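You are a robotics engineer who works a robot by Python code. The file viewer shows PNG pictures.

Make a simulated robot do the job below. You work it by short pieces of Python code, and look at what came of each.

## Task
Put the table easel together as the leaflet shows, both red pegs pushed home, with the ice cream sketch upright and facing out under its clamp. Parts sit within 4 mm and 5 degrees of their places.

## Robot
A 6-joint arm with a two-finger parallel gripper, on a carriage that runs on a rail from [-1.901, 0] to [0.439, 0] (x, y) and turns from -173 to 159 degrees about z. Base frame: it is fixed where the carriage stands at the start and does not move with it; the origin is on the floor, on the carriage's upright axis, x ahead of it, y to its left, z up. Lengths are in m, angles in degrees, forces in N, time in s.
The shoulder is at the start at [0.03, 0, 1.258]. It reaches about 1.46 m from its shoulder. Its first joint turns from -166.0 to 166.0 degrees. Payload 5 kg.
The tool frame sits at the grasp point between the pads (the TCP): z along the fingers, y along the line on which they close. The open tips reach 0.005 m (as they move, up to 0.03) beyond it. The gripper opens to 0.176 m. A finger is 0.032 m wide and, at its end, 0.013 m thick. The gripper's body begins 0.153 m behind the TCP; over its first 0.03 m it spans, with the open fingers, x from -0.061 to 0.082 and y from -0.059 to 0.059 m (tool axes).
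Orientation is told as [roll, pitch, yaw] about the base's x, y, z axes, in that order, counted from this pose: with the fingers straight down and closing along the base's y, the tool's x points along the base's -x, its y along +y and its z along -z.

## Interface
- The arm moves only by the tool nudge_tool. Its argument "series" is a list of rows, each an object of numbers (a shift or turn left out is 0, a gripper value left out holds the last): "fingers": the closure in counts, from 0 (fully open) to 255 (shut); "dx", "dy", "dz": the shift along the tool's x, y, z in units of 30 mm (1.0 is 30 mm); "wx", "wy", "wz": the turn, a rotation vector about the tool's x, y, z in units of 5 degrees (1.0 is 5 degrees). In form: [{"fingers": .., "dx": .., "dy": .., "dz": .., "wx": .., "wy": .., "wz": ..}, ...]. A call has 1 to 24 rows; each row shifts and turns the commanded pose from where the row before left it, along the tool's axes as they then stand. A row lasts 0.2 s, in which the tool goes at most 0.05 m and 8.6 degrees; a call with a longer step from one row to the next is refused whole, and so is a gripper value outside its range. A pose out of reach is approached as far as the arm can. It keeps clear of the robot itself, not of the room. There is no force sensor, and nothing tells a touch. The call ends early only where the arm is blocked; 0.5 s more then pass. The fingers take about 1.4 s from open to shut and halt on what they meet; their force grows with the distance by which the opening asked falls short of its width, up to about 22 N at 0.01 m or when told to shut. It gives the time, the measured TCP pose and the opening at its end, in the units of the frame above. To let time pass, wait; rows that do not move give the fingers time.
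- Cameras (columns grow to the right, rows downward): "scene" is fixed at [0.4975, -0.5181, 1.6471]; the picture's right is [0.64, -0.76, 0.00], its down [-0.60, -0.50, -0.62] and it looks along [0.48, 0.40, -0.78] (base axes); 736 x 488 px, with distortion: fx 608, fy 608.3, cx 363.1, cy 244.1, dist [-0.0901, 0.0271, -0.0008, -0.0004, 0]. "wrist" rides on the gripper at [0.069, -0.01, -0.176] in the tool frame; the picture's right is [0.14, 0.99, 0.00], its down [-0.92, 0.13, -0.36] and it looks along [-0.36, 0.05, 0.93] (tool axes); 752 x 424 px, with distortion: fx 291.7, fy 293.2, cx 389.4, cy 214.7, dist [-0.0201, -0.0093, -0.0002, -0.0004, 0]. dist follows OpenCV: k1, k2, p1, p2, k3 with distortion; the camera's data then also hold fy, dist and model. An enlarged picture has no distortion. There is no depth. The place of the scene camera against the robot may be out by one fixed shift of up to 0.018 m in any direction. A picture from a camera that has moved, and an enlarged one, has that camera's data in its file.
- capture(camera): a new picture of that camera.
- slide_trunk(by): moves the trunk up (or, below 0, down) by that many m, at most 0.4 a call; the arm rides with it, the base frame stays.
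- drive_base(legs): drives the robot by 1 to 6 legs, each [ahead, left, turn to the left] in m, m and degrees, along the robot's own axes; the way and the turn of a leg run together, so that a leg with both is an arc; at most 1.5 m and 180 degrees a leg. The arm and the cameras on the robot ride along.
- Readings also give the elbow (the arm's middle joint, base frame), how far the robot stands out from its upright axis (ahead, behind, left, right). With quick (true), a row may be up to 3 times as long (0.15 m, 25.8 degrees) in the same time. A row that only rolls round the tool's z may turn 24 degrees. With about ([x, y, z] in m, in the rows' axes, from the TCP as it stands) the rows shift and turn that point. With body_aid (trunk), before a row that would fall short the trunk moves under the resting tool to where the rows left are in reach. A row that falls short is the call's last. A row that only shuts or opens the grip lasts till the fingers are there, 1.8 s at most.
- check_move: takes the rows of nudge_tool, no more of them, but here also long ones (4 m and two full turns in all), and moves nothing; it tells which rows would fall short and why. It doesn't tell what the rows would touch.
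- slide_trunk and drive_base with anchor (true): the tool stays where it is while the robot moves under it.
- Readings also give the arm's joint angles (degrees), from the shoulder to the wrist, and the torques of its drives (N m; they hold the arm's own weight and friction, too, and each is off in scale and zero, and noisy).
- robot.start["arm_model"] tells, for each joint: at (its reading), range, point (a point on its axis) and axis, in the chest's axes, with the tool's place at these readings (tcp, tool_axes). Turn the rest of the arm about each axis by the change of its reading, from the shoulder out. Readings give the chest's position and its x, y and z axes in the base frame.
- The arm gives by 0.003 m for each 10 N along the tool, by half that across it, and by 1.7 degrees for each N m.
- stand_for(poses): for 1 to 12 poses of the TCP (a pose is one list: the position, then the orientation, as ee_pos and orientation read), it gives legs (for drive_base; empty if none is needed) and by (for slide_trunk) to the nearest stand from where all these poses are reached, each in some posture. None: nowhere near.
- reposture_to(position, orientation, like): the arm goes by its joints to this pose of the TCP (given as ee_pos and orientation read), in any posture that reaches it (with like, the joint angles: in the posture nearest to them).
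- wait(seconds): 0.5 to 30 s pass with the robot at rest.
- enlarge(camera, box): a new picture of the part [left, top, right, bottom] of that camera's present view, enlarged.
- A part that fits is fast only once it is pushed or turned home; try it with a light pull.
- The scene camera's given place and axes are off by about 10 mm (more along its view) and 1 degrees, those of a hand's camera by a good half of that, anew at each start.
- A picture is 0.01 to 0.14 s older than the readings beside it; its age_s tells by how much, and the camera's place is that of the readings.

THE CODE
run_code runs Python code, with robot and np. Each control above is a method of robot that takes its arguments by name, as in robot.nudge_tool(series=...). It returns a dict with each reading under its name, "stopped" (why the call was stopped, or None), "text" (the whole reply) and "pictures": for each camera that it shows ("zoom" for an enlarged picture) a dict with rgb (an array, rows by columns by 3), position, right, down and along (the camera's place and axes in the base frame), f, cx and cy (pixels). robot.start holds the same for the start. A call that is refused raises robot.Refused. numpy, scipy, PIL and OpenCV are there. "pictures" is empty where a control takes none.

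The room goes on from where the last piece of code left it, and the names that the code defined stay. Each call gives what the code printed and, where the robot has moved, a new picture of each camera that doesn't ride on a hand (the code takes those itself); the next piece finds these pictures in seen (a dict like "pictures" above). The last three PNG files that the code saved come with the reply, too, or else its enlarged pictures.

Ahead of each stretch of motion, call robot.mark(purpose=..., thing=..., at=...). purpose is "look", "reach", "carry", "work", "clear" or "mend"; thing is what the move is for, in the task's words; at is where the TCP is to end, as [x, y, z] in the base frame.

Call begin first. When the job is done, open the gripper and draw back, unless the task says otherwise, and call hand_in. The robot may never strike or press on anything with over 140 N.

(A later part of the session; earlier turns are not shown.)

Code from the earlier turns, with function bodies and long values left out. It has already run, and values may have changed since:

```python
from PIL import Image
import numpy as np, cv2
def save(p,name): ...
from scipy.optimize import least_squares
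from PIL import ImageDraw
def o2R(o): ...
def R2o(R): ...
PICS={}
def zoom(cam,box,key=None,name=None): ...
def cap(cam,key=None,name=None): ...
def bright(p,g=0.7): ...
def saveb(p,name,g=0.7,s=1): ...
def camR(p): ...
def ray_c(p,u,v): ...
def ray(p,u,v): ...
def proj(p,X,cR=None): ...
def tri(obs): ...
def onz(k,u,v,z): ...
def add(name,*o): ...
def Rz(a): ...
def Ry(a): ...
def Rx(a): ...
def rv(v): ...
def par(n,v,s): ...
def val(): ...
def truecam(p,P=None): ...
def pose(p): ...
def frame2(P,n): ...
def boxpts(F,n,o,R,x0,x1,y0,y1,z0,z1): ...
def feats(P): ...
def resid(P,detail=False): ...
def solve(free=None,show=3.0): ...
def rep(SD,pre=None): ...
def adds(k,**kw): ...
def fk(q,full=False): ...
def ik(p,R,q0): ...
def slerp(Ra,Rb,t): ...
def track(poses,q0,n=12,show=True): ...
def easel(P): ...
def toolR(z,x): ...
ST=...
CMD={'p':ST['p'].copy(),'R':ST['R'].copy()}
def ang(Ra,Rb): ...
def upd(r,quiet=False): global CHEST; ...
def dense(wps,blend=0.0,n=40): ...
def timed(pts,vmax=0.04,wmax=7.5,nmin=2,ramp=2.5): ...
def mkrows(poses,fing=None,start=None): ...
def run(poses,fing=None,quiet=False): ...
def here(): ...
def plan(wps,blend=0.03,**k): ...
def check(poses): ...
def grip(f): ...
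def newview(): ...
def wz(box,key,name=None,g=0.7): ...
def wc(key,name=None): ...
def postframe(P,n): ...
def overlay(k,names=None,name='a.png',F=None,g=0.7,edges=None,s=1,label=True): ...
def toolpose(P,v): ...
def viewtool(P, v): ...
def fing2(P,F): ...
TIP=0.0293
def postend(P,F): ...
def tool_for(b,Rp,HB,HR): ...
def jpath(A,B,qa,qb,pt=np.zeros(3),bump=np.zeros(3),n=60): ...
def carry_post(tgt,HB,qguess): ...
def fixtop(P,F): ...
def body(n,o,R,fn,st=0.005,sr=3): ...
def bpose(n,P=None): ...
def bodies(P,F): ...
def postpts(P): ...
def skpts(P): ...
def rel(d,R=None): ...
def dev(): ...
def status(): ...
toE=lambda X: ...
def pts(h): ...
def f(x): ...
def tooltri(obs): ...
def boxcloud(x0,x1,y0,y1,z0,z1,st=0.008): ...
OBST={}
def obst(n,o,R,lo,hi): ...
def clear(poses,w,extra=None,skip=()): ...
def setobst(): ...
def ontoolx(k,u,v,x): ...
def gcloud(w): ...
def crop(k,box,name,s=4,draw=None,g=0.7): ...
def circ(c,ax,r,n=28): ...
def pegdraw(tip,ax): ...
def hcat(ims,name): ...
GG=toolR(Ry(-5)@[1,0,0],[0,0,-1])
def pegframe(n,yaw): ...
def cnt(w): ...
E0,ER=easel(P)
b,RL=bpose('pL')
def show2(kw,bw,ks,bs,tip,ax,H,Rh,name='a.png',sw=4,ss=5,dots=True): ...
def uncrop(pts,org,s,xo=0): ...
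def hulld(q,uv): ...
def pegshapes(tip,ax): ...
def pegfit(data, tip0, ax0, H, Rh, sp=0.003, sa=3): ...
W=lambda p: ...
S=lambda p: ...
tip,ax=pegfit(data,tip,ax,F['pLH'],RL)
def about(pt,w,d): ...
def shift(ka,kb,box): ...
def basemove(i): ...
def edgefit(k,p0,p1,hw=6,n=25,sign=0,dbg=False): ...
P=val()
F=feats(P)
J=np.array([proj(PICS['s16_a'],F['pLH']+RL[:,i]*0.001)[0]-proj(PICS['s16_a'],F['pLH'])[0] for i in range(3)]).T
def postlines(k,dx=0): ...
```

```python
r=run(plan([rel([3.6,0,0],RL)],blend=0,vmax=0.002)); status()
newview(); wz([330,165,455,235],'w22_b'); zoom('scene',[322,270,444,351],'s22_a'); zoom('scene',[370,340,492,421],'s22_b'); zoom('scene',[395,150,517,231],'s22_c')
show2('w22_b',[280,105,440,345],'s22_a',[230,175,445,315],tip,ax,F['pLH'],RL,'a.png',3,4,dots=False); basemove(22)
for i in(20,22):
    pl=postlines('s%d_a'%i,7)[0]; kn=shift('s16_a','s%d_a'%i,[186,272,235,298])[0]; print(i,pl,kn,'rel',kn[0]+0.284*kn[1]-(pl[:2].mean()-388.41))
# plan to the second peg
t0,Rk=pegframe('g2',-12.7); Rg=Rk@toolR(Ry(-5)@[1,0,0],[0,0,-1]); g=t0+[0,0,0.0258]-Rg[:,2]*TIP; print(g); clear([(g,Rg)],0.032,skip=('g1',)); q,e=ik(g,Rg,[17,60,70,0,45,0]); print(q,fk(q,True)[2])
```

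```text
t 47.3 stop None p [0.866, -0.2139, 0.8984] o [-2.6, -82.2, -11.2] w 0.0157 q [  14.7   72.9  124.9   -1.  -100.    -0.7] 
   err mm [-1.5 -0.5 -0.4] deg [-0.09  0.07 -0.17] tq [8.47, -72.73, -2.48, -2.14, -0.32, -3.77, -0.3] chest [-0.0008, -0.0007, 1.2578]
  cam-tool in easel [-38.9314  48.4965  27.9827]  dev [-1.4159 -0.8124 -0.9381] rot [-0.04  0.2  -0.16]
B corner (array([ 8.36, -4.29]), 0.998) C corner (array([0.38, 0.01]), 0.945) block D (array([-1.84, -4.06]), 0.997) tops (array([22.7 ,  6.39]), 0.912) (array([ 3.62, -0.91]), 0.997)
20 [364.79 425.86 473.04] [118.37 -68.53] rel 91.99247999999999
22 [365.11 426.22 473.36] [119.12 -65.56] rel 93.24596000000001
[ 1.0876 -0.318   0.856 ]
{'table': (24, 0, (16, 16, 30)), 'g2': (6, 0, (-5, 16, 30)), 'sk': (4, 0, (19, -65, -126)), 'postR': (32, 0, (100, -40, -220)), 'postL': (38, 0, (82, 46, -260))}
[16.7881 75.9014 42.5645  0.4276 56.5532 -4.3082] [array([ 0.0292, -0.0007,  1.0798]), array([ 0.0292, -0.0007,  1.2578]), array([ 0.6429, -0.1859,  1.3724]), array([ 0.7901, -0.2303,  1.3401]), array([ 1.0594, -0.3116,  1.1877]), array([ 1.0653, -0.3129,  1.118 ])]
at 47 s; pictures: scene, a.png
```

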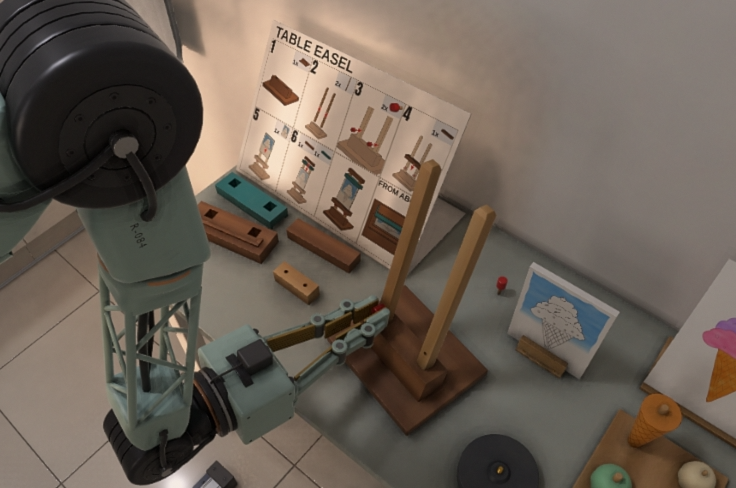

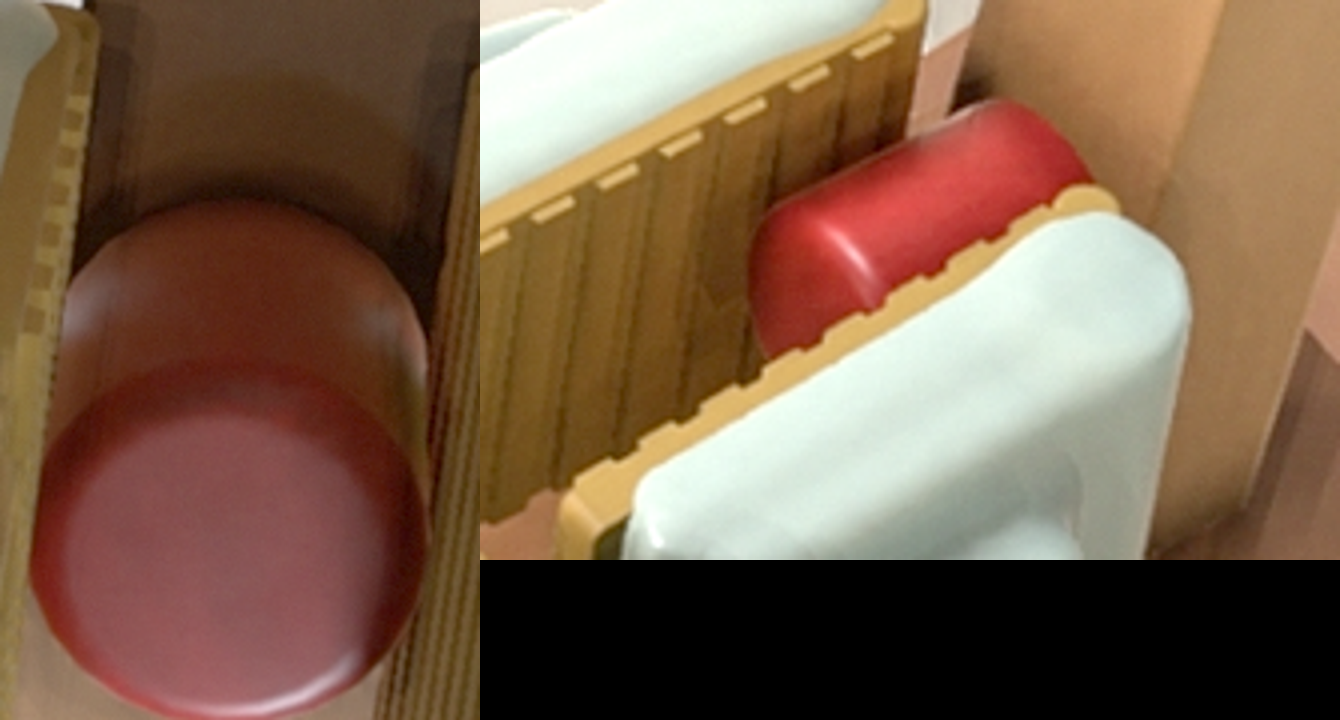

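```python
def sphere(r,n=60):
    i=np.arange(n)+0.5; ph=np.arccos(1-2*i/n); th=np.pi*(1+5**.5)*i; return r*np.c_[np.cos(th)*np.sin(ph),np.sin(th)*np.sin(ph),np.cos(ph)]
def armclear(poses,q0,show=True):
    q=np.array(q0,float); res={}; qs=[]
    for i,(p,R) in enumerate(poses):
        q,e=ik(p,R,q); qs.append(q); pts=fk(q,True)[2]
        C=[(x,0.055) for x in np.linspace(pts[3],pts[4],25)]+[(pts[4],0.07),(pts[2],0.09)]+[(x,0.052) for x in np.linspace(pts[4],p-R[:,2]*0.26,6)]
        X=np.array([c for c,_ in C]); rr=np.array([r for _,r in C])
        for n,(o,Q,lo,hi) in OBST.items():
            Y=(X-o)@Q; d=(np.linalg.norm(np.maximum(np.maximum(lo-Y,Y-hi),0),axis=1)-rr).min()
            if n not in res or d<res[n][0]: res[n]=(d,i)
    qs=np.array(qs)
    if show: print(' arm',{n:(round(v[0]*1000),v[1]) for n,v in res.items() if v[0]<0.1},'q min',qs.min(0).round(0),'max',qs.max(0).round(0),'end',q.round(0))
    return qs
obst('scenecam',PICS['s0']['position'],np.eye(3),[-.05]*3,[.05]*3)
OBST.pop('g1')
for yaw in(20,0,-12.7,-45,-65,-80,-90):
    t0,Rk=pegframe('g2',yaw); Rg=Rk@GG; g=t0+[0,0,0.0258]-Rg[:,2]*TIP; print('yaw',yaw); clear([(g,Rg)],0.032,skip=('g2','table')); armclear([(g,Rg)],[17,70,50,0,50,-yaw-17])
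# check the arm outline against the scene picture
p=cap('scene','s22'); pts=fk(ST['q'],True)[2]; im=Image.fromarray(bright(p)); d=ImageDraw.Draw(im); c,Rc=truecam(p)
for x,r_ in [(x,0.055) for x in np.linspace(pts[3],pts[4],5)]+[(pts[4],0.07),(pts[2],0.09)]:
    d.line([tuple(u) for u in proj(p,circ(x,(x-c)/np.linalg.norm(x-c),r_,40))],fill=(255,255,0))
im.save('a.png')
```

```text
yaw 20
{'sk': (16, 0, (69, -59, -153)), 'postR': (34, 0, (82, 46, -260)), 'postL': (56, 0, (69, 59, -260))}
 arm {'sk': (87, 0), 'postR': (34, 0), 'postL': (46, 0)} q min [ 18.  77.  40.   4.  59. -39.] max [ 18.  77.  40.   4.  59. -39.] end [ 18.  77.  40.   4.  59. -39.]
yaw 0
{'sk': (18, 0, (19, -53, -126)), 'postR': (36, 0, (100, -4, -220)), 'postL': (29, 0, (82, 59, -260))}
 arm {'sk': (89, 0), 'postR': (36, 0), 'postL': (41, 0)} q min [ 17.  76.  42.   2.  57. -18.] max [ 17.  76.  42.   2.  57. -18.] end [ 17.  76.  42.   2.  57. -18.]
yaw -12.7
{'sk': (4, 0, (19, -65, -126)), 'postR': (32, 0, (100, -40, -220)), 'postL': (38, 0, (82, 46, -260))}
 arm {'sk': (92, 0), 'postR': (39, 0), 'postL': (39, 0)} q min [17. 76. 43.  0. 57. -4.] max [17. 76. 43.  0. 57. -4.] end [17. 76. 43.  0. 57. -4.]
yaw -45
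{'sk': (8, 0, (-19, -65, -126)), 'postR': (48, 0, (82, -59, -260)), 'postL': (32, 0, (100, -40, -220))}
 arm {'sk': (98, 0), 'postR': (48, 0), 'postL': (34, 0)} q min [16. 76. 41. -3. 58. 31.] max [16. 76. 41. -3. 58. 31.] end [16. 76. 41. -3. 58. 31.]
yaw -65
{'sk': (17, 0, (-19, -65, -85)), 'leaflet': (36, 0, (82, 59, -153)), 'postL': (33, 0, (82, -59, -260))}
 arm {'postR': (53, 0), 'postL': (34, 0)} q min [15. 78. 38. -4. 61. 52.] max [15. 78. 38. -4. 61. 52.] end [15. 78. 38. -4. 61. 52.]
yaw -80
{'sk': (28, 0, (-61, -59, -153)), 'leaflet': (36, 0, (82, 59, -180)), 'postL': (51, 0, (82, -59, -260))}
 arm {'postR': (55, 0), 'leaflet': (96, 0), 'postL': (33, 0)} q min [15. 79. 35. -5. 64. 67.] max [15. 79. 35. -5. 64. 67.] end [15. 79. 35. -5. 64. 67.]
yaw -90
{'sk': (29, 0, (-61, -59, -153)), 'leaflet': (32, 0, (100, 20, -165))}
 arm {'postR': (56, 0), 'leaflet': (94, 0), 'postL': (32, 0)} q min [15. 80. 33. -5. 66. 77.] max [15. 80. 33. -5. 66. 77.] end [15. 80. 33. -5. 66. 77.]
at 47 s; pictures: a.png
```

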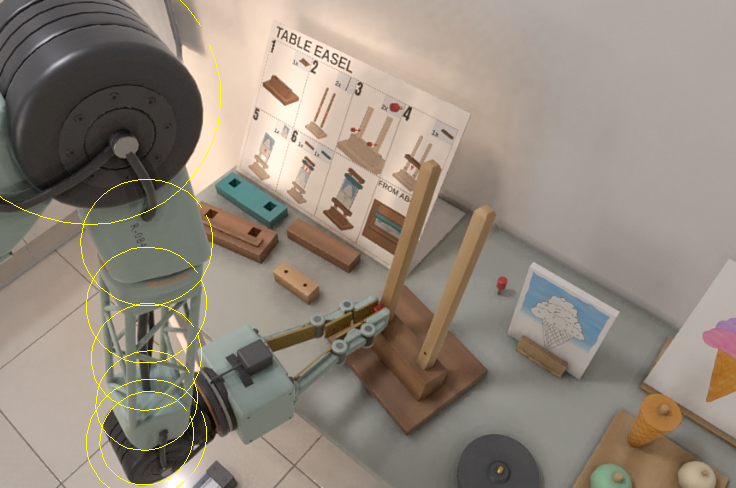

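```python
obst('pegL',E0,ER,[-.028,.04,.022],[0,.056,.038])
t0,Rk=pegframe('g2',6); Rg=Rk@GG; g=t0+[0,0,0.0258]-Rg[:,2]*TIP; pre=(g+[0,0,0.035],Rg)
bk=rel([-35,0,4],RL)
via1=(np.array([0.90,-0.115,1.03]),Rz(-5)@Rg); via2=(np.array([1.02,-0.15,1.045]),Rg); via3=(np.array([g[0],g[1]+0.01,1.03]),Rg)
mid,qa,qb=jpath(bk,via1,ST['q'],[8,45,95,0,35,-10],pt=np.array([0,0,0.03]),bump=[-0.02,0,0.0],n=30); print(qa,qb)
path2=mid+[via2,via3,(g+[0,0,0.09],Rg),pre]
ps=plan(path2,blend=0.04,vmax=0.045,wmax=8); print(len(ps)); dn=dense([here()]+path2,0.04)[::4]
clear(dn,0.032); armclear(dn,ST['q']); check(ps)
clear([(g,Rg)],0.032)
```

```text
[  14.7238   72.5905  129.0555   -1.1086 -103.8952   -0.6583] [ 7.7605 45.913  91.47    1.2455 37.6874 -9.7134]
22
{'table': (26, 0, (100, 20, -165)), 'ba': (59, 0, (16, 31, 30)), 'block': (14, 0, (16, 26, 15)), 'g2': (26, 104, (11, 16, 30)), 'sk': (26, 104, (19, -45, -85)), 'postR': (20, 99, (100, 8, -220)), 'leaflet': (57, 77, (-16, 31, 30)), 'postL': (6, 0, (-16, -16, 30)), 'pegL': (7, 0, (-5, -16, 10))}
 arm {'postR': (64, 104), 'postL': (72, 104)} q min [   8.   42.   42.   -1. -102.  -24.] max [ 17.  74. 133.   2.  65.  -1.] end [ 17.  74.  42.   2.  59. -24.]
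22 rows: every row is in reach
{'table': (24, 0, (16, 16, 30)), 'g2': (7, 0, (5, 16, 15)), 'sk': (18, 0, (56, -59, -153)), 'postR': (35, 0, (100, 20, -220)), 'postL': (33, 0, (82, 59, -260))}
at 47 s; pictures: scene
```

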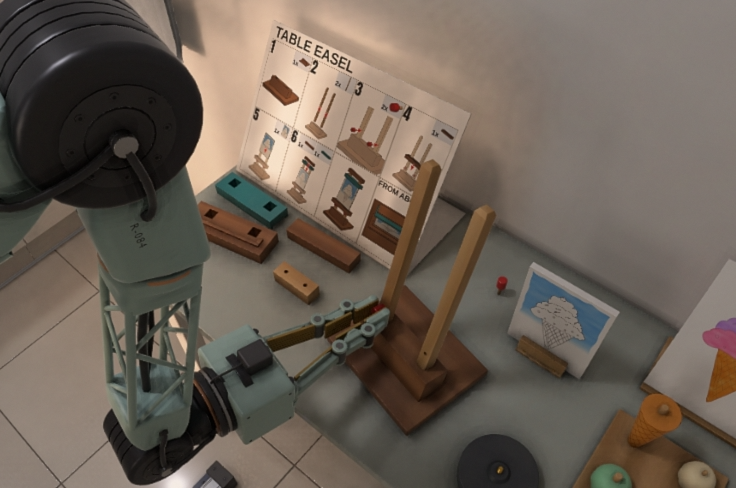

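```python
via3=(np.array([g[0]+0.015,g[1]+0.01,1.03]),Rg)
path2=mid+[via2,via3,(g+[0.015,0,0.09],Rg),pre]
dn=dense([here()]+path2,0.04)[::4]; clear(dn[3:],0.032)
robot.mark(purpose='clear',thing='first red peg',at=[float(x) for x in bk[0]])
r=grip(cnt(0.032))
robot.mark(purpose='reach',thing='second red peg',at=[float(x) for x in g])
ps=plan(path2,blend=0.04,vmax=0.043,wmax=7.8,ramp=3); print(len(ps))
r=run(ps)
newview(); wc('w23','a.png'); wz([325,150,455,290],'w23_a','b.png'); saveb(zoom('scene',[322,270,444,351],'s23_a'),'c.png')
```

```text
{'table': (47, 0, (100, 20, -165)), 'block': (19, 0, (16, 26, 30)), 'g2': (26, 102, (11, 16, 30)), 'sk': (28, 102, (19, -45, -85)), 'postR': (29, 102, (100, 8, -220)), 'leaflet': (51, 74, (-16, 31, 30)), 'postL': (17, 61, (19, -65, -112)), 'pegL': (7, 0, (11, -16, 30))}
t 48.1 stop None p [0.8668, -0.2147, 0.8998] o [-2.8, -82.1, -11.1] w 0.0316 q [ 14.6  72.9 124.8  -0.8 -99.8  -0.6] 
   err mm [-0.7 -1.3  1. ] deg [-0.1   0.18 -0.27] tq [8.04, -71.92, -1.98, 1.05, -0.79, -3.74, -0.33] chest [-0.0006, -0.0007, 1.2578]
24
t 53.4 stop None p [1.0854, -0.3189, 0.8913] o [0.1, -5.0, 6.1] w 0.0316 q [ 17.4  73.8  43.2   2.3  58.4 -24.6] 
   err mm [-2.2 -0.1  0.3] deg [0.1  0.01 0.11] tq [8.74, -91.31, -3.84, -22.75, -0.91, -0.52, -0.35] chest [-0.0007, -0.0007, 1.2578]
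at 53 s; pictures: scene, a.png, b.png, c.png
```

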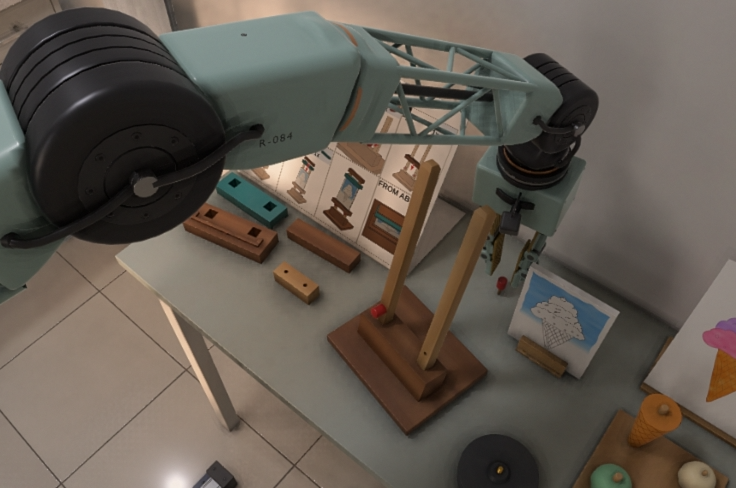

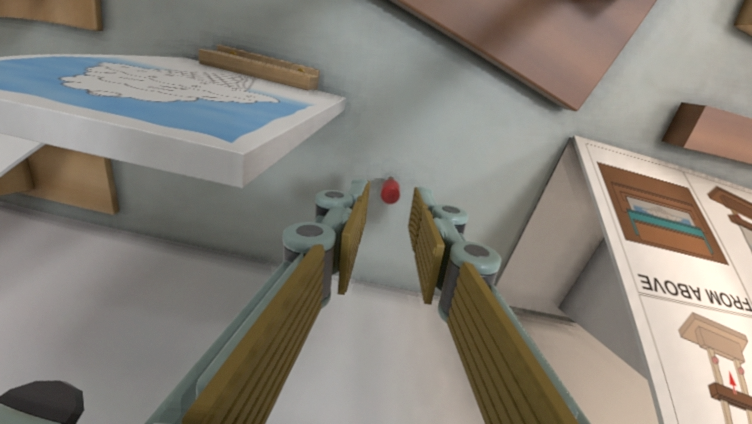

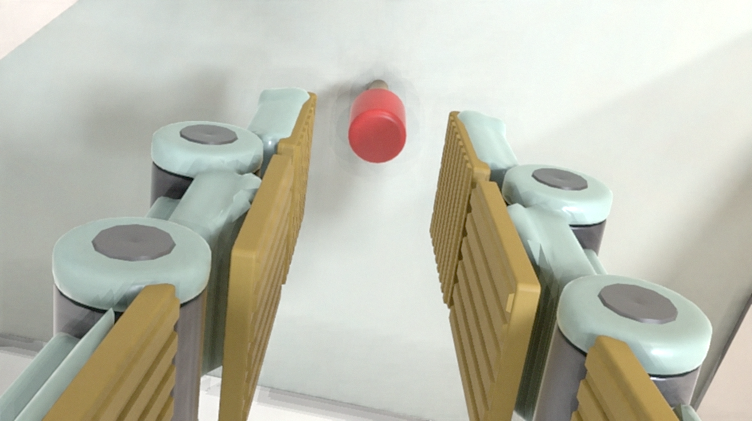

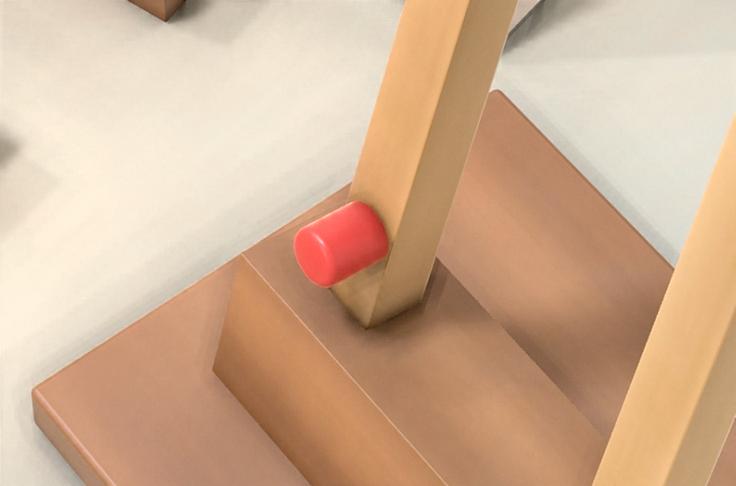

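```python
wz([150,35,360,195],'w23_b','b.png'); zoom('scene',[370,340,492,421],'s23_b'); zoom('scene',[360,290,482,371],'s23_c'); zoom('scene',[395,150,517,231],'s23_d')
F=feats(val()); crop('w23_a',[330,65,430,175],'a.png',6,pegdraw(F['g20'],[0,0,1]))
overlay('s23_c',['pRH','bkRD','bkRA','bkLD','bkLA','bkLC','bkA'],'c.png',F,label=False)
print(proj(PICS['w23_a'],[F['g2T'],F['g20']]), proj(PICS['w23_b'],[F['skA'],F['skB'],F['skA0'],F['skB0']]))
```

```text
[[374.8641 137.3494]
 [376.661   88.3978]] [[348.1234 323.64  ]
 [346.8429 404.7014]
 [613.3487 176.1209]
 [608.5596 205.5982]]
at 53 s; pictures: b.png, a.png, c.png
```

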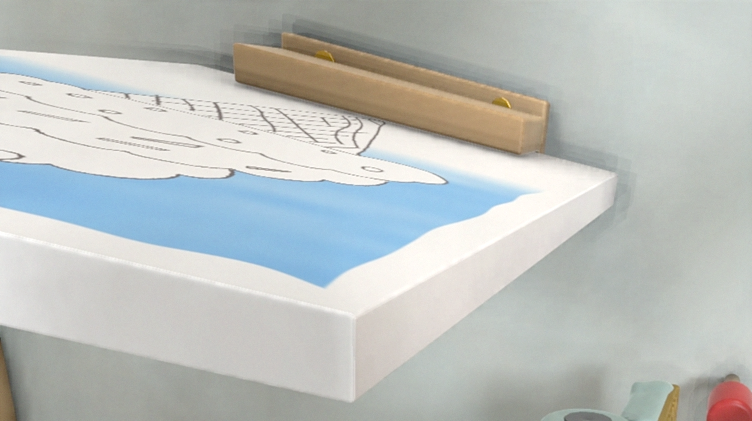

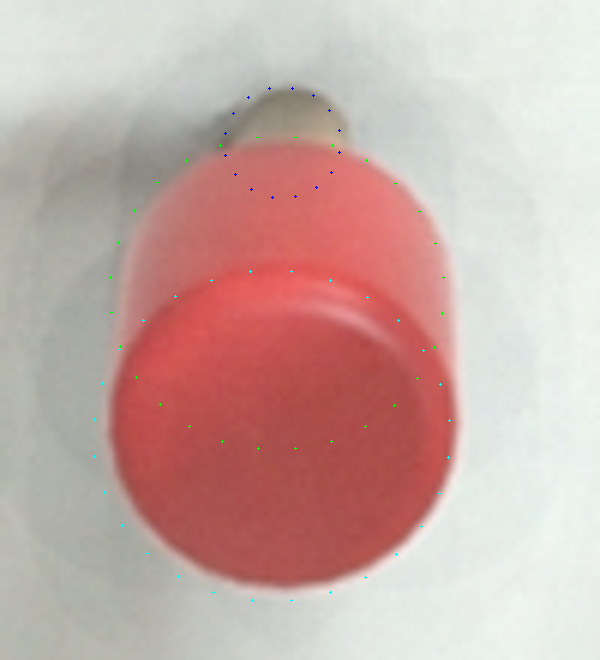

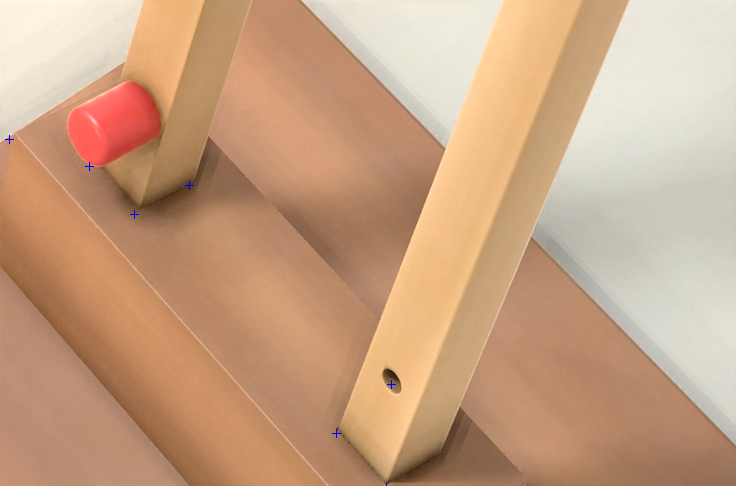

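```python
adds('w23_a',g2T=(377,136,1),g20=(378.5,88.5,1.5)); adds('w23_b',skA=(356,316,2),skB=(353,402,2),skA0=(616,174,2),skB0=(612,204,2))
SD=solve(free=lambda k:k.startswith(('v23','g2','sk')),show=5); rep(SD)
P=val(); F0=feats(P); EB0,EBR0=easel(P)
def baseshift(meas):
    # meas: (ref pic, new pic, feature, template box)
    ms=[(ka,n,shift(ka,kb,box)) for ka,kb,n,box in meas]; print([(n,s) for _,n,s in ms])
    def T(x): return lambda X:EB0+Rz(x[2])@(X-EB0)+[x[0]/1000,x[1]/1000,0]
    f=lambda x:np.concatenate([proj(PICS[k],T(x)(F0[n]))[0]-proj(PICS[k],F0[n])[0]-s[0] for k,n,s in ms])
    s=least_squares(f,[0,0,0.]); print('base shift mm, deg',s.x.round(2),'res',s.fun.round(1)); return T(s.x),Rz(s.x[2])
TB,QB=baseshift([('s16_a','s23_a','baB',[487,80,540,140]),('s_base2','s23_b','baC',[660,150,725,225]),('s_base2','s23_b','bkD0',[270,335,330,395]),('s11_a','s23_a','baA',[15,370,70,440]),('s11_a','s23_a','bkA',[205,240,265,300]),('s13_b','s23_c','pRH',[375,365,410,405])])
E0=TB(EB0); ER=QB@EBR0
pa,Ra=viewtool(P,'v23'); off=pa-CMD['p']; print('off',off*1000)
t0,Rk=pegframe('g2',6); g=t0+[0,0,0.0258]-Rg[:,2]*TIP
r=run(plan([(g-off*0.7,Rg)],vmax=0.015))
newview(); wc('w24'); wz([325,165,455,305],'w24_a')
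P=val(); F=feats(P); pa,Ra=viewtool(P,'v24'); print('knob top in tool',Ra.T@(F['g2T']-pa)*1000)
hcat([crop('w14_a',[320,55,440,185],None,5),crop('w24_a',[320,55,440,185],None,5,pegdraw(F['g20'],[0,0,1]))],'a.png'); print('vs peg 1 before closing',shift('w14_a','w24_a',[345,85,415,178]))
```

```text
rms 0.57 732
g2x=1090.15±0.29; g2y=-318.50±0.19; skw=129.39±0.32; skh=178.91±0.62; skt=9.57±0.27; sk_tx=4.74±0.42; sk_rx=-0.03±0.10; sk_ty=-2.89±0.30; sk_ry=0.08±0.15; sk_tz=0.99±0.47; sk_rz=0.03±0.19; v23_tx=0.32±0.29; v23_rx=-0.02±0.05; v23_ty=-0.38±0.26; v23_ry=-0.01±0.05; v23_tz=0.21±0.36; v23_rz=-0.00±0.06
[('baB', (array([ 8.41, -4.36]), 0.997)), ('baC', (array([ 0.36, -0.06]), 0.943)), ('bkD0', (array([-1.92, -4.37]), 0.998)), ('baA', (array([ 4.88, -9.7 ]), 0.994)), ('bkA', (array([ 5.75, -6.88]), 0.992)), ('pRH', (array([ 0.14, -5.09]), 0.978))]
base shift mm, deg [ 1.58  0.45 -0.72] res [-0.4  0.2  0.9  0.4  0.3 -0.4 -0.3 -0.3 -0.8 -0.8  0.2  0.7]
off [-1.9039 -0.5614  0.3212]
t 54.9 stop None p [1.0874, -0.3196, 0.8542] o [0.1, -5.0, 6.1] w 0.0316 q [ 17.4  76.4  41.7   2.3  57.4 -24.6] 
   err mm [-1.5 -1.2 -1.5] deg [0.1  0.01 0.11] tq [8.59, -92.13, -2.65, -24.31, -0.67, -0.52, -0.28] chest [-0.0005, -0.0007, 1.2578]
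knob top in tool [-1.3944  0.493  14.7644]
vs peg 1 before closing (array([-0.23, -2.68]), 0.965)
at 55 s; pictures: scene, a.png
```

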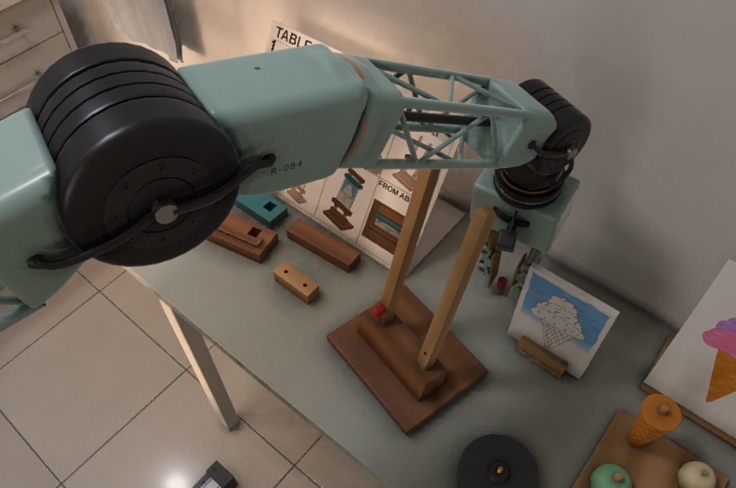

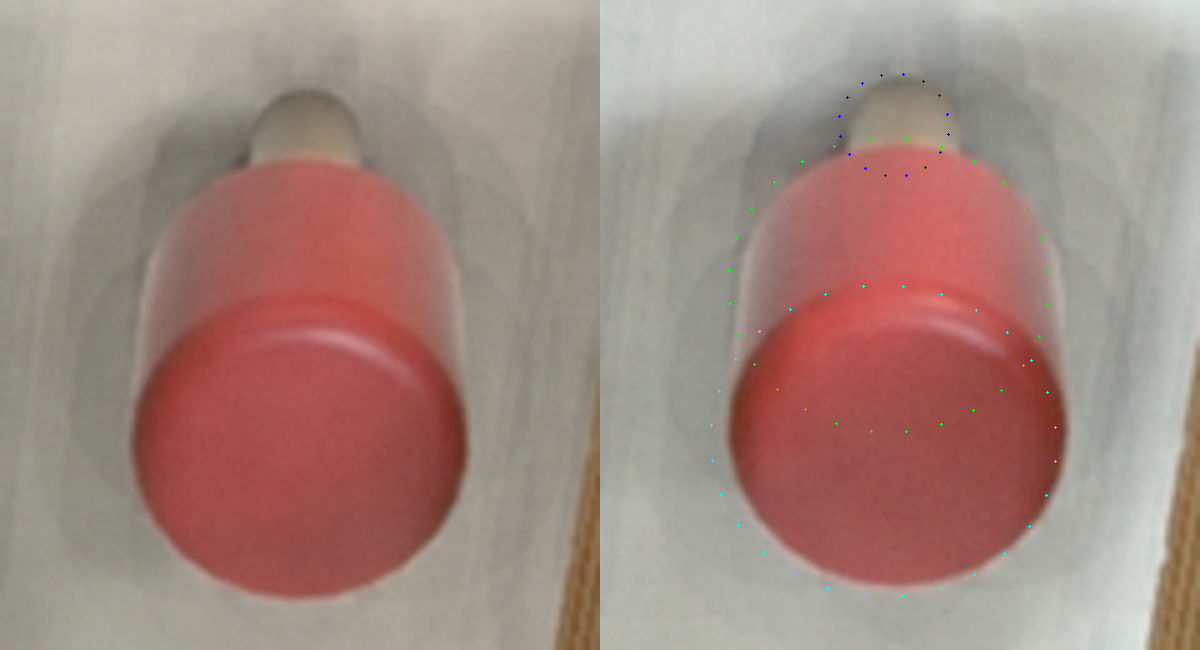

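```python
h=(CMD['p']+CMD['R'][:,1]*0.0015,CMD['R'])
r=run([h]*6,fing=[cnt(.026),cnt(.021),cnt(.017),cnt(.012),255,255])
newview(); wz([325,165,455,305],'w25_a'); print('vs peg 1 held',shift('w15_a','w25_a',[350,85,400,172]))
hcat([crop('w15_a',[320,55,440,185],None,5),crop('w25_a',[320,55,440,185],None,5)],'a.png')
P=val(); F=feats(P); pa,Ra=viewtool(P,'v25'); HB=Ra.T@(t0-pa); print(HB); HB[1]=0.0003
b,RR=bpose('pR'); RR=QB@RR; HR_=TB(F['pRH'])
obst('postL',E0,ER,[-.009,.036,0],[.014,.057,.294]); obst('postR',E0,ER,[-.009,-.057,0],[.014,-.039,.294]); obst('block',E0,ER,[-.022,-.075,-.05],[.022,.075,0]); OBST.pop('g2')
tgt=tool_for(HR_-RR[:,0]*0.010+RR[:,2]*0.0008,RR,HB,GG.T); far=(tgt[0]-RR[:,0]*0.035,tgt[1])
Rc=CMD['R']; v1=(CMD['p']+[0.015,0,0.08],Rc); v2=(np.array([1.10,-0.335,1.085]),Rc); v3=(np.array([1.02,-0.44,1.095]),Rz(-15)@Rc); v4=(np.array([0.89,-0.43,1.08]),Rz(-25)@Rc)
mid,qa,qb=jpath(v4,far,[25,45,90,0,40,0],[26,73,130,-12,-105,0],pt=HB,bump=[-0.02,0,0.0],n=30); print(qa,qb)
path3=[v1,v2,v3]+mid+[tgt]
dn=dense([here()]+path3,0.04)[::4]; pc=HB+boxcloud(-.04,0,-.004,.004,-.004,.004,.004)@GG
clear(dn[4:],0.016,pc); armclear(dn,ST['q']); ps=plan(path3,blend=0.04,vmax=0.046,wmax=8.2,ramp=2.5); check(ps); print(len(dn))
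```

```text
t 56.4 stop None p [1.0876, -0.3181, 0.8541] o [0.1, -5.0, 6.1] w 0.0161 q [ 17.3  76.3  41.9   2.2  57.2 -24.6] 
   err mm [-1.2 -1.2 -1.6] deg [0.1  0.01 0.11] tq [7.96, -94.07, -2.1, -22.29, -0.75, -0.58, -0.39] chest [-0.0006, -0.0007, 1.2578]
vs peg 1 held (array([ 1.59, -2.92]), 0.948)
[ 0.0024 -0.0014  0.0547]
[26.7393 49.419  75.7915  0.8809 49.8439 -8.2783] [  26.5583   72.7753  131.6252  -13.6091 -105.9454   -5.6536]
{'table': (32, 0, (6, -4, 54)), 'block': (27, 108, (6, 4, 54)), 'sk': (33, 0, (19, -51, -99)), 'postR': (14, 108, (-2, -4, 55)), 'postL': (26, 0, (82, 59, -260))}
 arm {'sk': (89, 0), 'postR': (35, 0), 'postL': (39, 0)} q min [  17.   41.   32.  -31. -104.  -24.] max [ 27.  76. 134.   2.  74.  20.] end [  26.   73.  128.  -13. -102.   -4.]
23 rows: every row is in reach
113
at 56 s; pictures: scene, a.png
```

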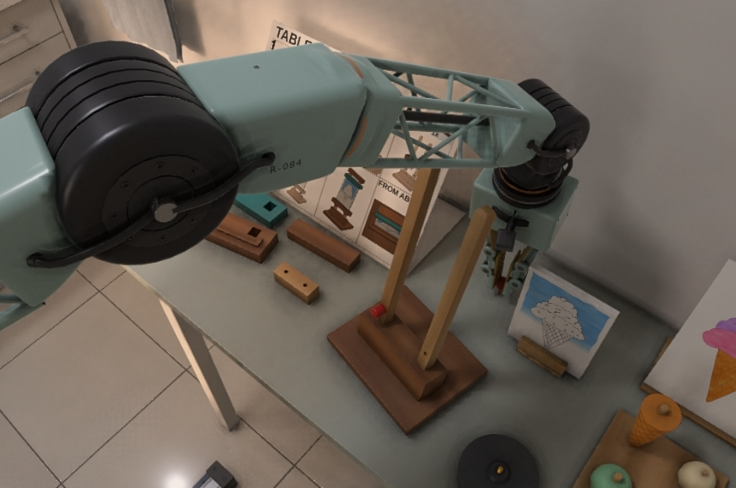

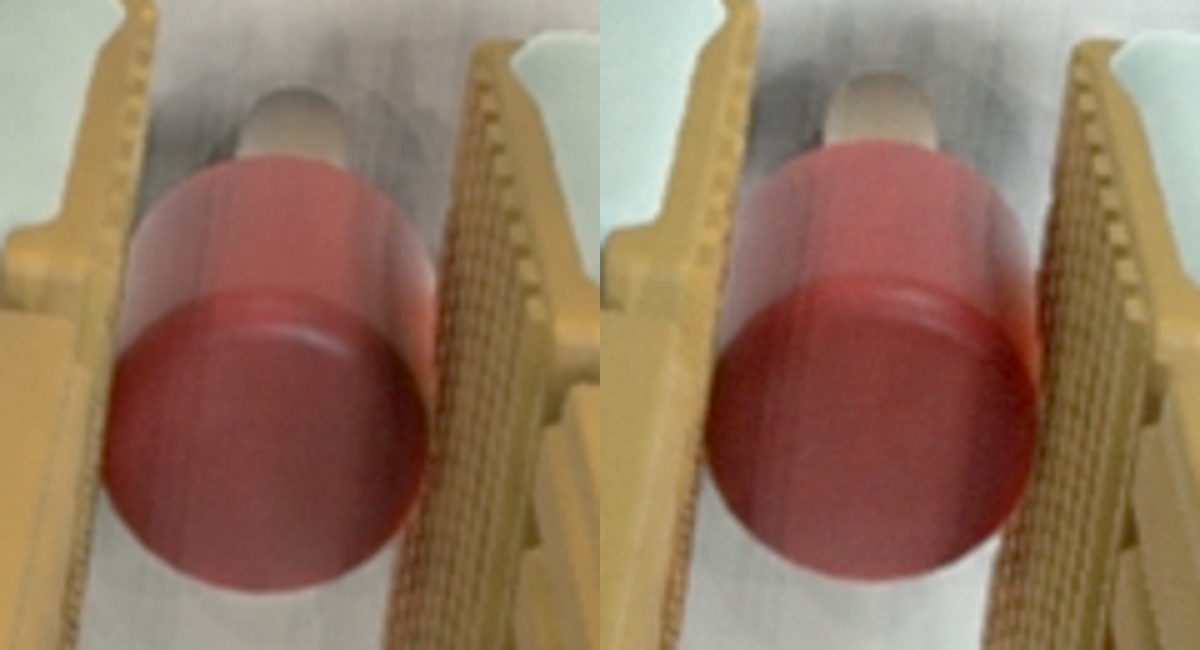

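```python
robot.mark(purpose='carry',thing='second red peg',at=[float(x) for x in tgt[0]+RR[:,0]*0.032])
r=run(ps)
newview(); wc('w26'); wz([330,165,455,235],'w26_b'); zoom('scene',[360,310,482,391],'s26_a'); zoom('scene',[370,340,492,421],'s26_b'); zoom('scene',[322,270,444,351],'s26_c')
P=val(); pa,Ra=viewtool(P,'v26'); tip=pa+Ra@HB; ax=-(Ra@GG.T)[:,0]; print('tip rel hole',RR.T@(tip-HR_)*1000, 'axis',RR.T@ax)
u,v=proj(PICS['s26_a'],HR_)[0]; o26=[int(u)-190,int(v)-30]; print(o26)
show2('w26_b',[280,105,440,345],'s26_a',[o26[0],o26[1],o26[0]+215,o26[1]+140],tip,ax,HR_,RR,'a.png',4,4,dots=False)
```

```text
t 61.8 stop None p [0.8121, -0.3, 0.9094] o [-1.4, -82.5, -12.1] w 0.0161 q [  25.8   72.7  127.6  -12.5 -102.3   -4.5] 
   err mm [-1.3 -0.3  2.2] deg [-0.22 -0.26 -0.13] tq [8.64, -70.23, -3.3, 0.49, -0.8, -3.81, -0.32] chest [-0.0007, -0.0006, 1.2579]
tip rel hole [-10.0041  -1.1521   1.8092] axis [-1.      0.0035 -0.0032]
[201, 230]
at 62 s; pictures: scene, a.png
```

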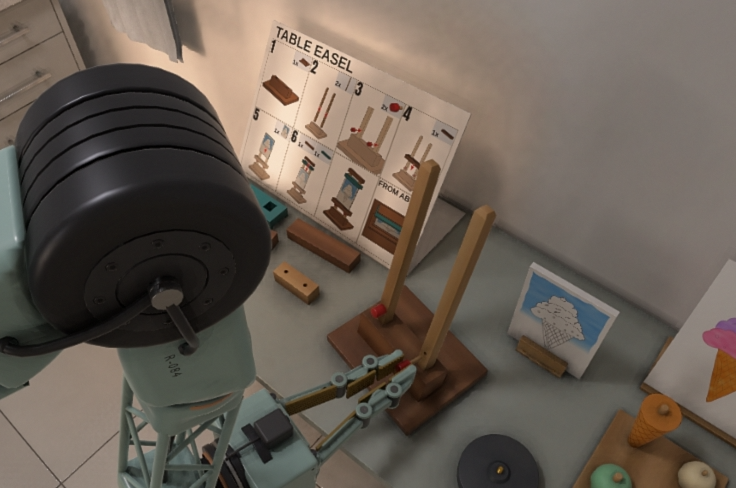

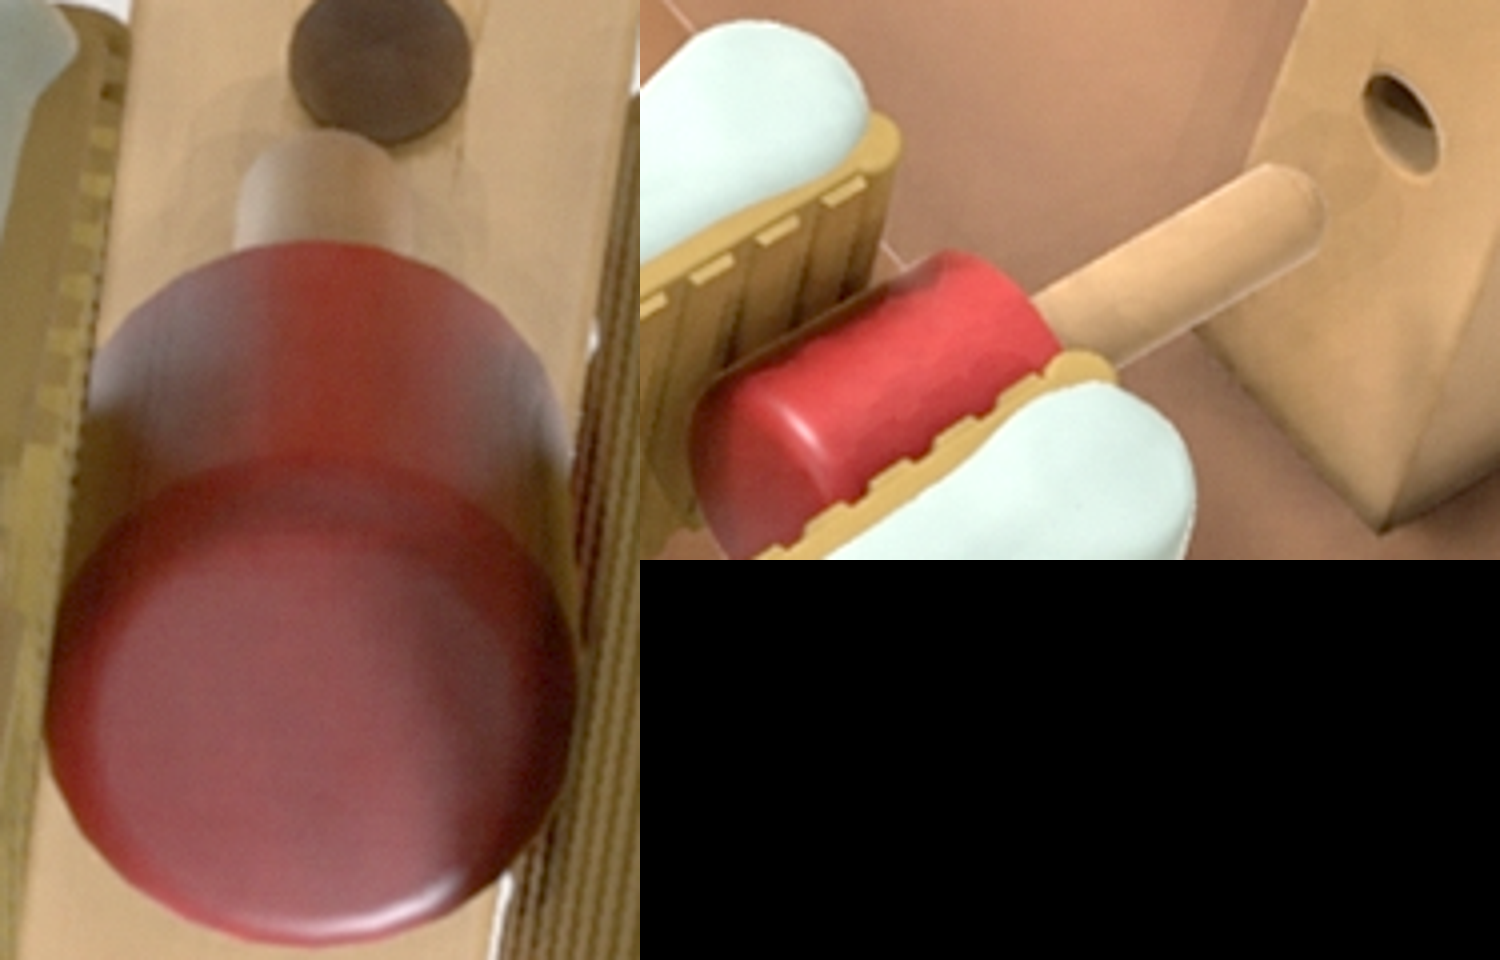

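```python
S=lambda p:uncrop(p,o26,4,640)
data={'w26_b':{'pin':W([(325,129),(275,143),(245,178),(235,220),(370,143),(400,178),(413,222)]),'knob':W([(325,241),(235,256),(155,300),(105,352),(420,259),(490,302),(545,370),(46,720),(75,820),(160,905),(310,947),(420,922),(515,855),(572,740)]),'hole':W([(289,60),(305,15),(305,108),(400,143),(455,110),(472,55),(455,8)])},
's26_a':{'pin':S([(1035,297),(1140,237),(1258,167),(1290,166),(1315,186),(1327,218),(1318,248),(1125,365),(1210,315),(1295,266)]),'knob':S([(760,352),(850,300),(935,256),(975,256),(1015,287),(1045,325),(718,378),(694,410),(690,450),(700,505)]),'hole':S([(1380,72),(1363,98),(1376,140),(1418,173),(1440,148),(1424,100)])}}
tip,ax=pegfit(data,tip,ax,HR_,RR)
d=RR.T@(tip-HR_)*1000; dr=np.degrees(-RR.T@ax)[1:]
robot.mark(purpose='work',thing='second red peg',at=[float(x) for x in CMD['p']+RR[:,0]*0.032])
t1=about(tip,RR@[0,0.7*dr[1],-0.7*dr[0]],RR@(np.array([-1.7,0,0])-d)/1000)
r=run(plan([t1],blend=0,vmax=0.005)); status()
newview(); wz([330,165,455,235],'w27_b'); zoom('scene',[360,310,482,391],'s27_a')
show2('w27_b',[280,105,440,345],'s27_a',[o26[0]+35,o26[1]-20,o26[0]+250,o26[1]+120],tip,ax,HR_,RR,'a.png',4,4,dots=False)
```

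```text
tip rel hole [-11.02  -1.69   1.51] ± [0.09 0.06 0.08] dir [-0.39  0.09] ± [0.13 0.09] shifts [-0.1 -0.1  0.2  0.5] rms 1.7
t 63.1 stop None p [0.8224, -0.3008, 0.9036] o [1.0, -82.0, -13.9] w 0.0161 q [  25.8   72.7  126.4  -12.9 -100.7   -4.1] 
   err mm [ 0.2 -0.5 -0.1] deg [0.13 0.11 0.18] tq [7.25, -69.86, -1.81, -0.34, -0.98, -3.61, -0.52] chest [-0.0007, -0.0006, 1.2578]
  cam-tool in easel [-63.8229 -47.5026  27.4375]  dev [ 0.0925 -0.5779 -0.831 ] rot [0.03 0.09 0.07]
at 63 s; pictures: scene, a.png
```

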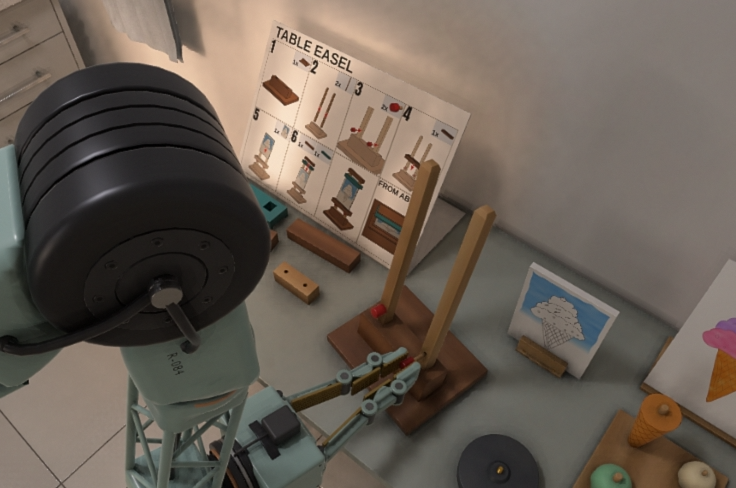

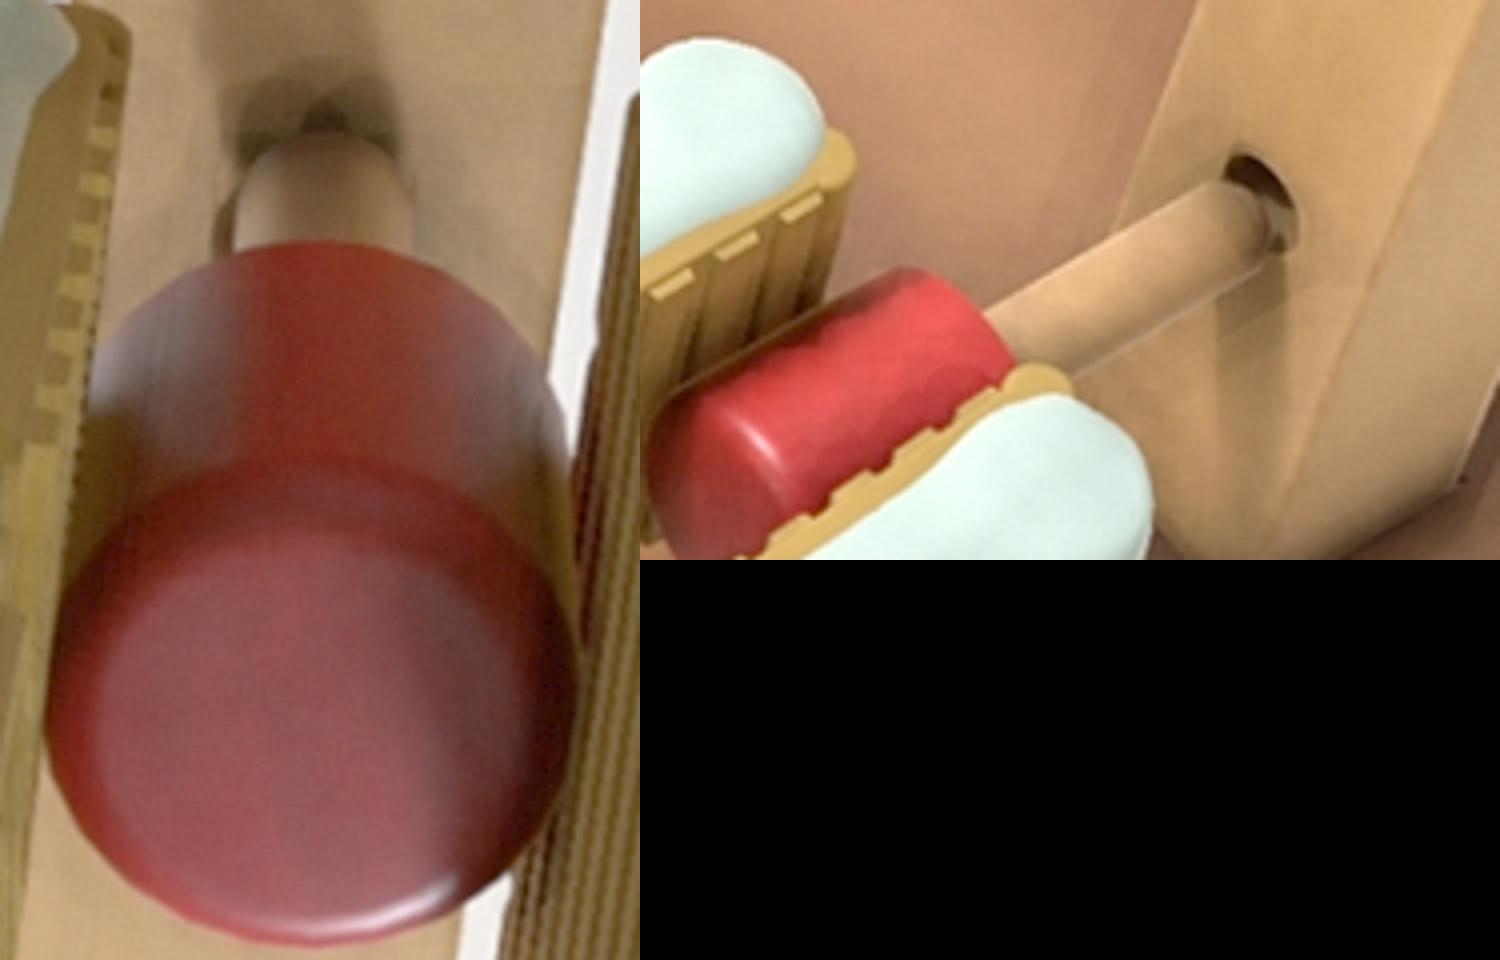

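```python
S=lambda p:uncrop(p,[o26[0]+35,o26[1]-20],4,640)
d2={'w27_b':{'pin':data['w26_b']['pin'],'knob':data['w26_b']['knob'],'hole':W([(213,250),(218,220),(232,198),(215,235)])},
's27_a':{'pin':S([(987,311),(1090,253),(1210,184),(1240,183),(1264,203),(1273,232),(1266,262),(1075,378),(1160,330),(1245,280)]),'knob':S([(715,366),(800,317),(888,271),(928,271),(968,302),(1000,342),(672,393),(648,425),(644,465),(655,520)]),'hole':S([(1242,152),(1225,172),(1283,252),(1300,225),(1284,178),(1265,159)])}}
tip2,ax2=pegfit(d2,HR_-RR[:,0]*0.002,ax,HR_,RR)
hcat([crop('w26_b',[240,0,560,200],None,2),crop('w27_b',[240,0,560,200],None,2)],'a.png')
```

```text
tip rel hole [-1.3   0.19 -1.75] ± [0.13 0.06 0.16] dir [-0.01 -0.28] ± [0.13 0.09] shifts [ 3.2 -0.1 -0.  -0.4] rms 1.83
at 63 s; pictures: a.png
```

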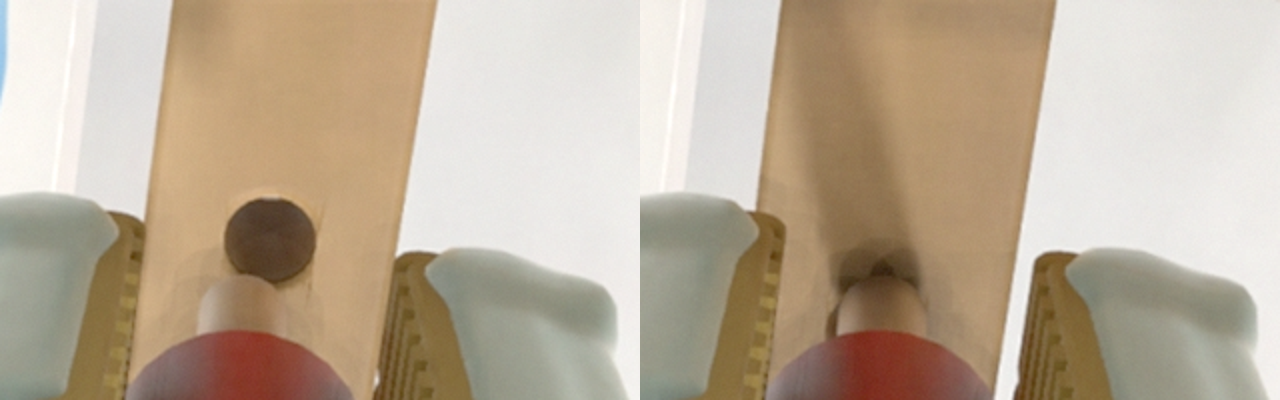

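```python
r=run(plan([rel([0.2,-0.2,1.75],RR)],blend=0,vmax=0.005)); status()
newview(); wz([330,165,455,235],'w28_b'); zoom('scene',[360,310,482,391],'s28_a')
show2('w28_b',[280,105,440,345],'s28_a',[o26[0]+35,o26[1]-20,o26[0]+250,o26[1]+120],tip,ax,HR_,RR,'a.png',4,4,dots=False)
```

```text
t 64.0 stop None p [0.8229, -0.3018, 0.9056] o [1.1, -81.9, -14.0] w 0.0161 q [  25.8   72.4  126.4  -13.  -100.4   -4.1] 
   err mm [ 0.2 -1.1  0.3] deg [0.17 0.2  0.18] tq [8.03, -70.32, -3.14, 0.39, -0.93, -3.82, -0.56] chest [-0.0005, -0.0007, 1.2578]
  cam-tool in easel [-63.4437 -47.4865  29.0452]  dev [ 0.246  -0.3628 -0.9703] rot [0.13 0.22 0.1 ]
at 64 s; pictures: scene, a.png
```

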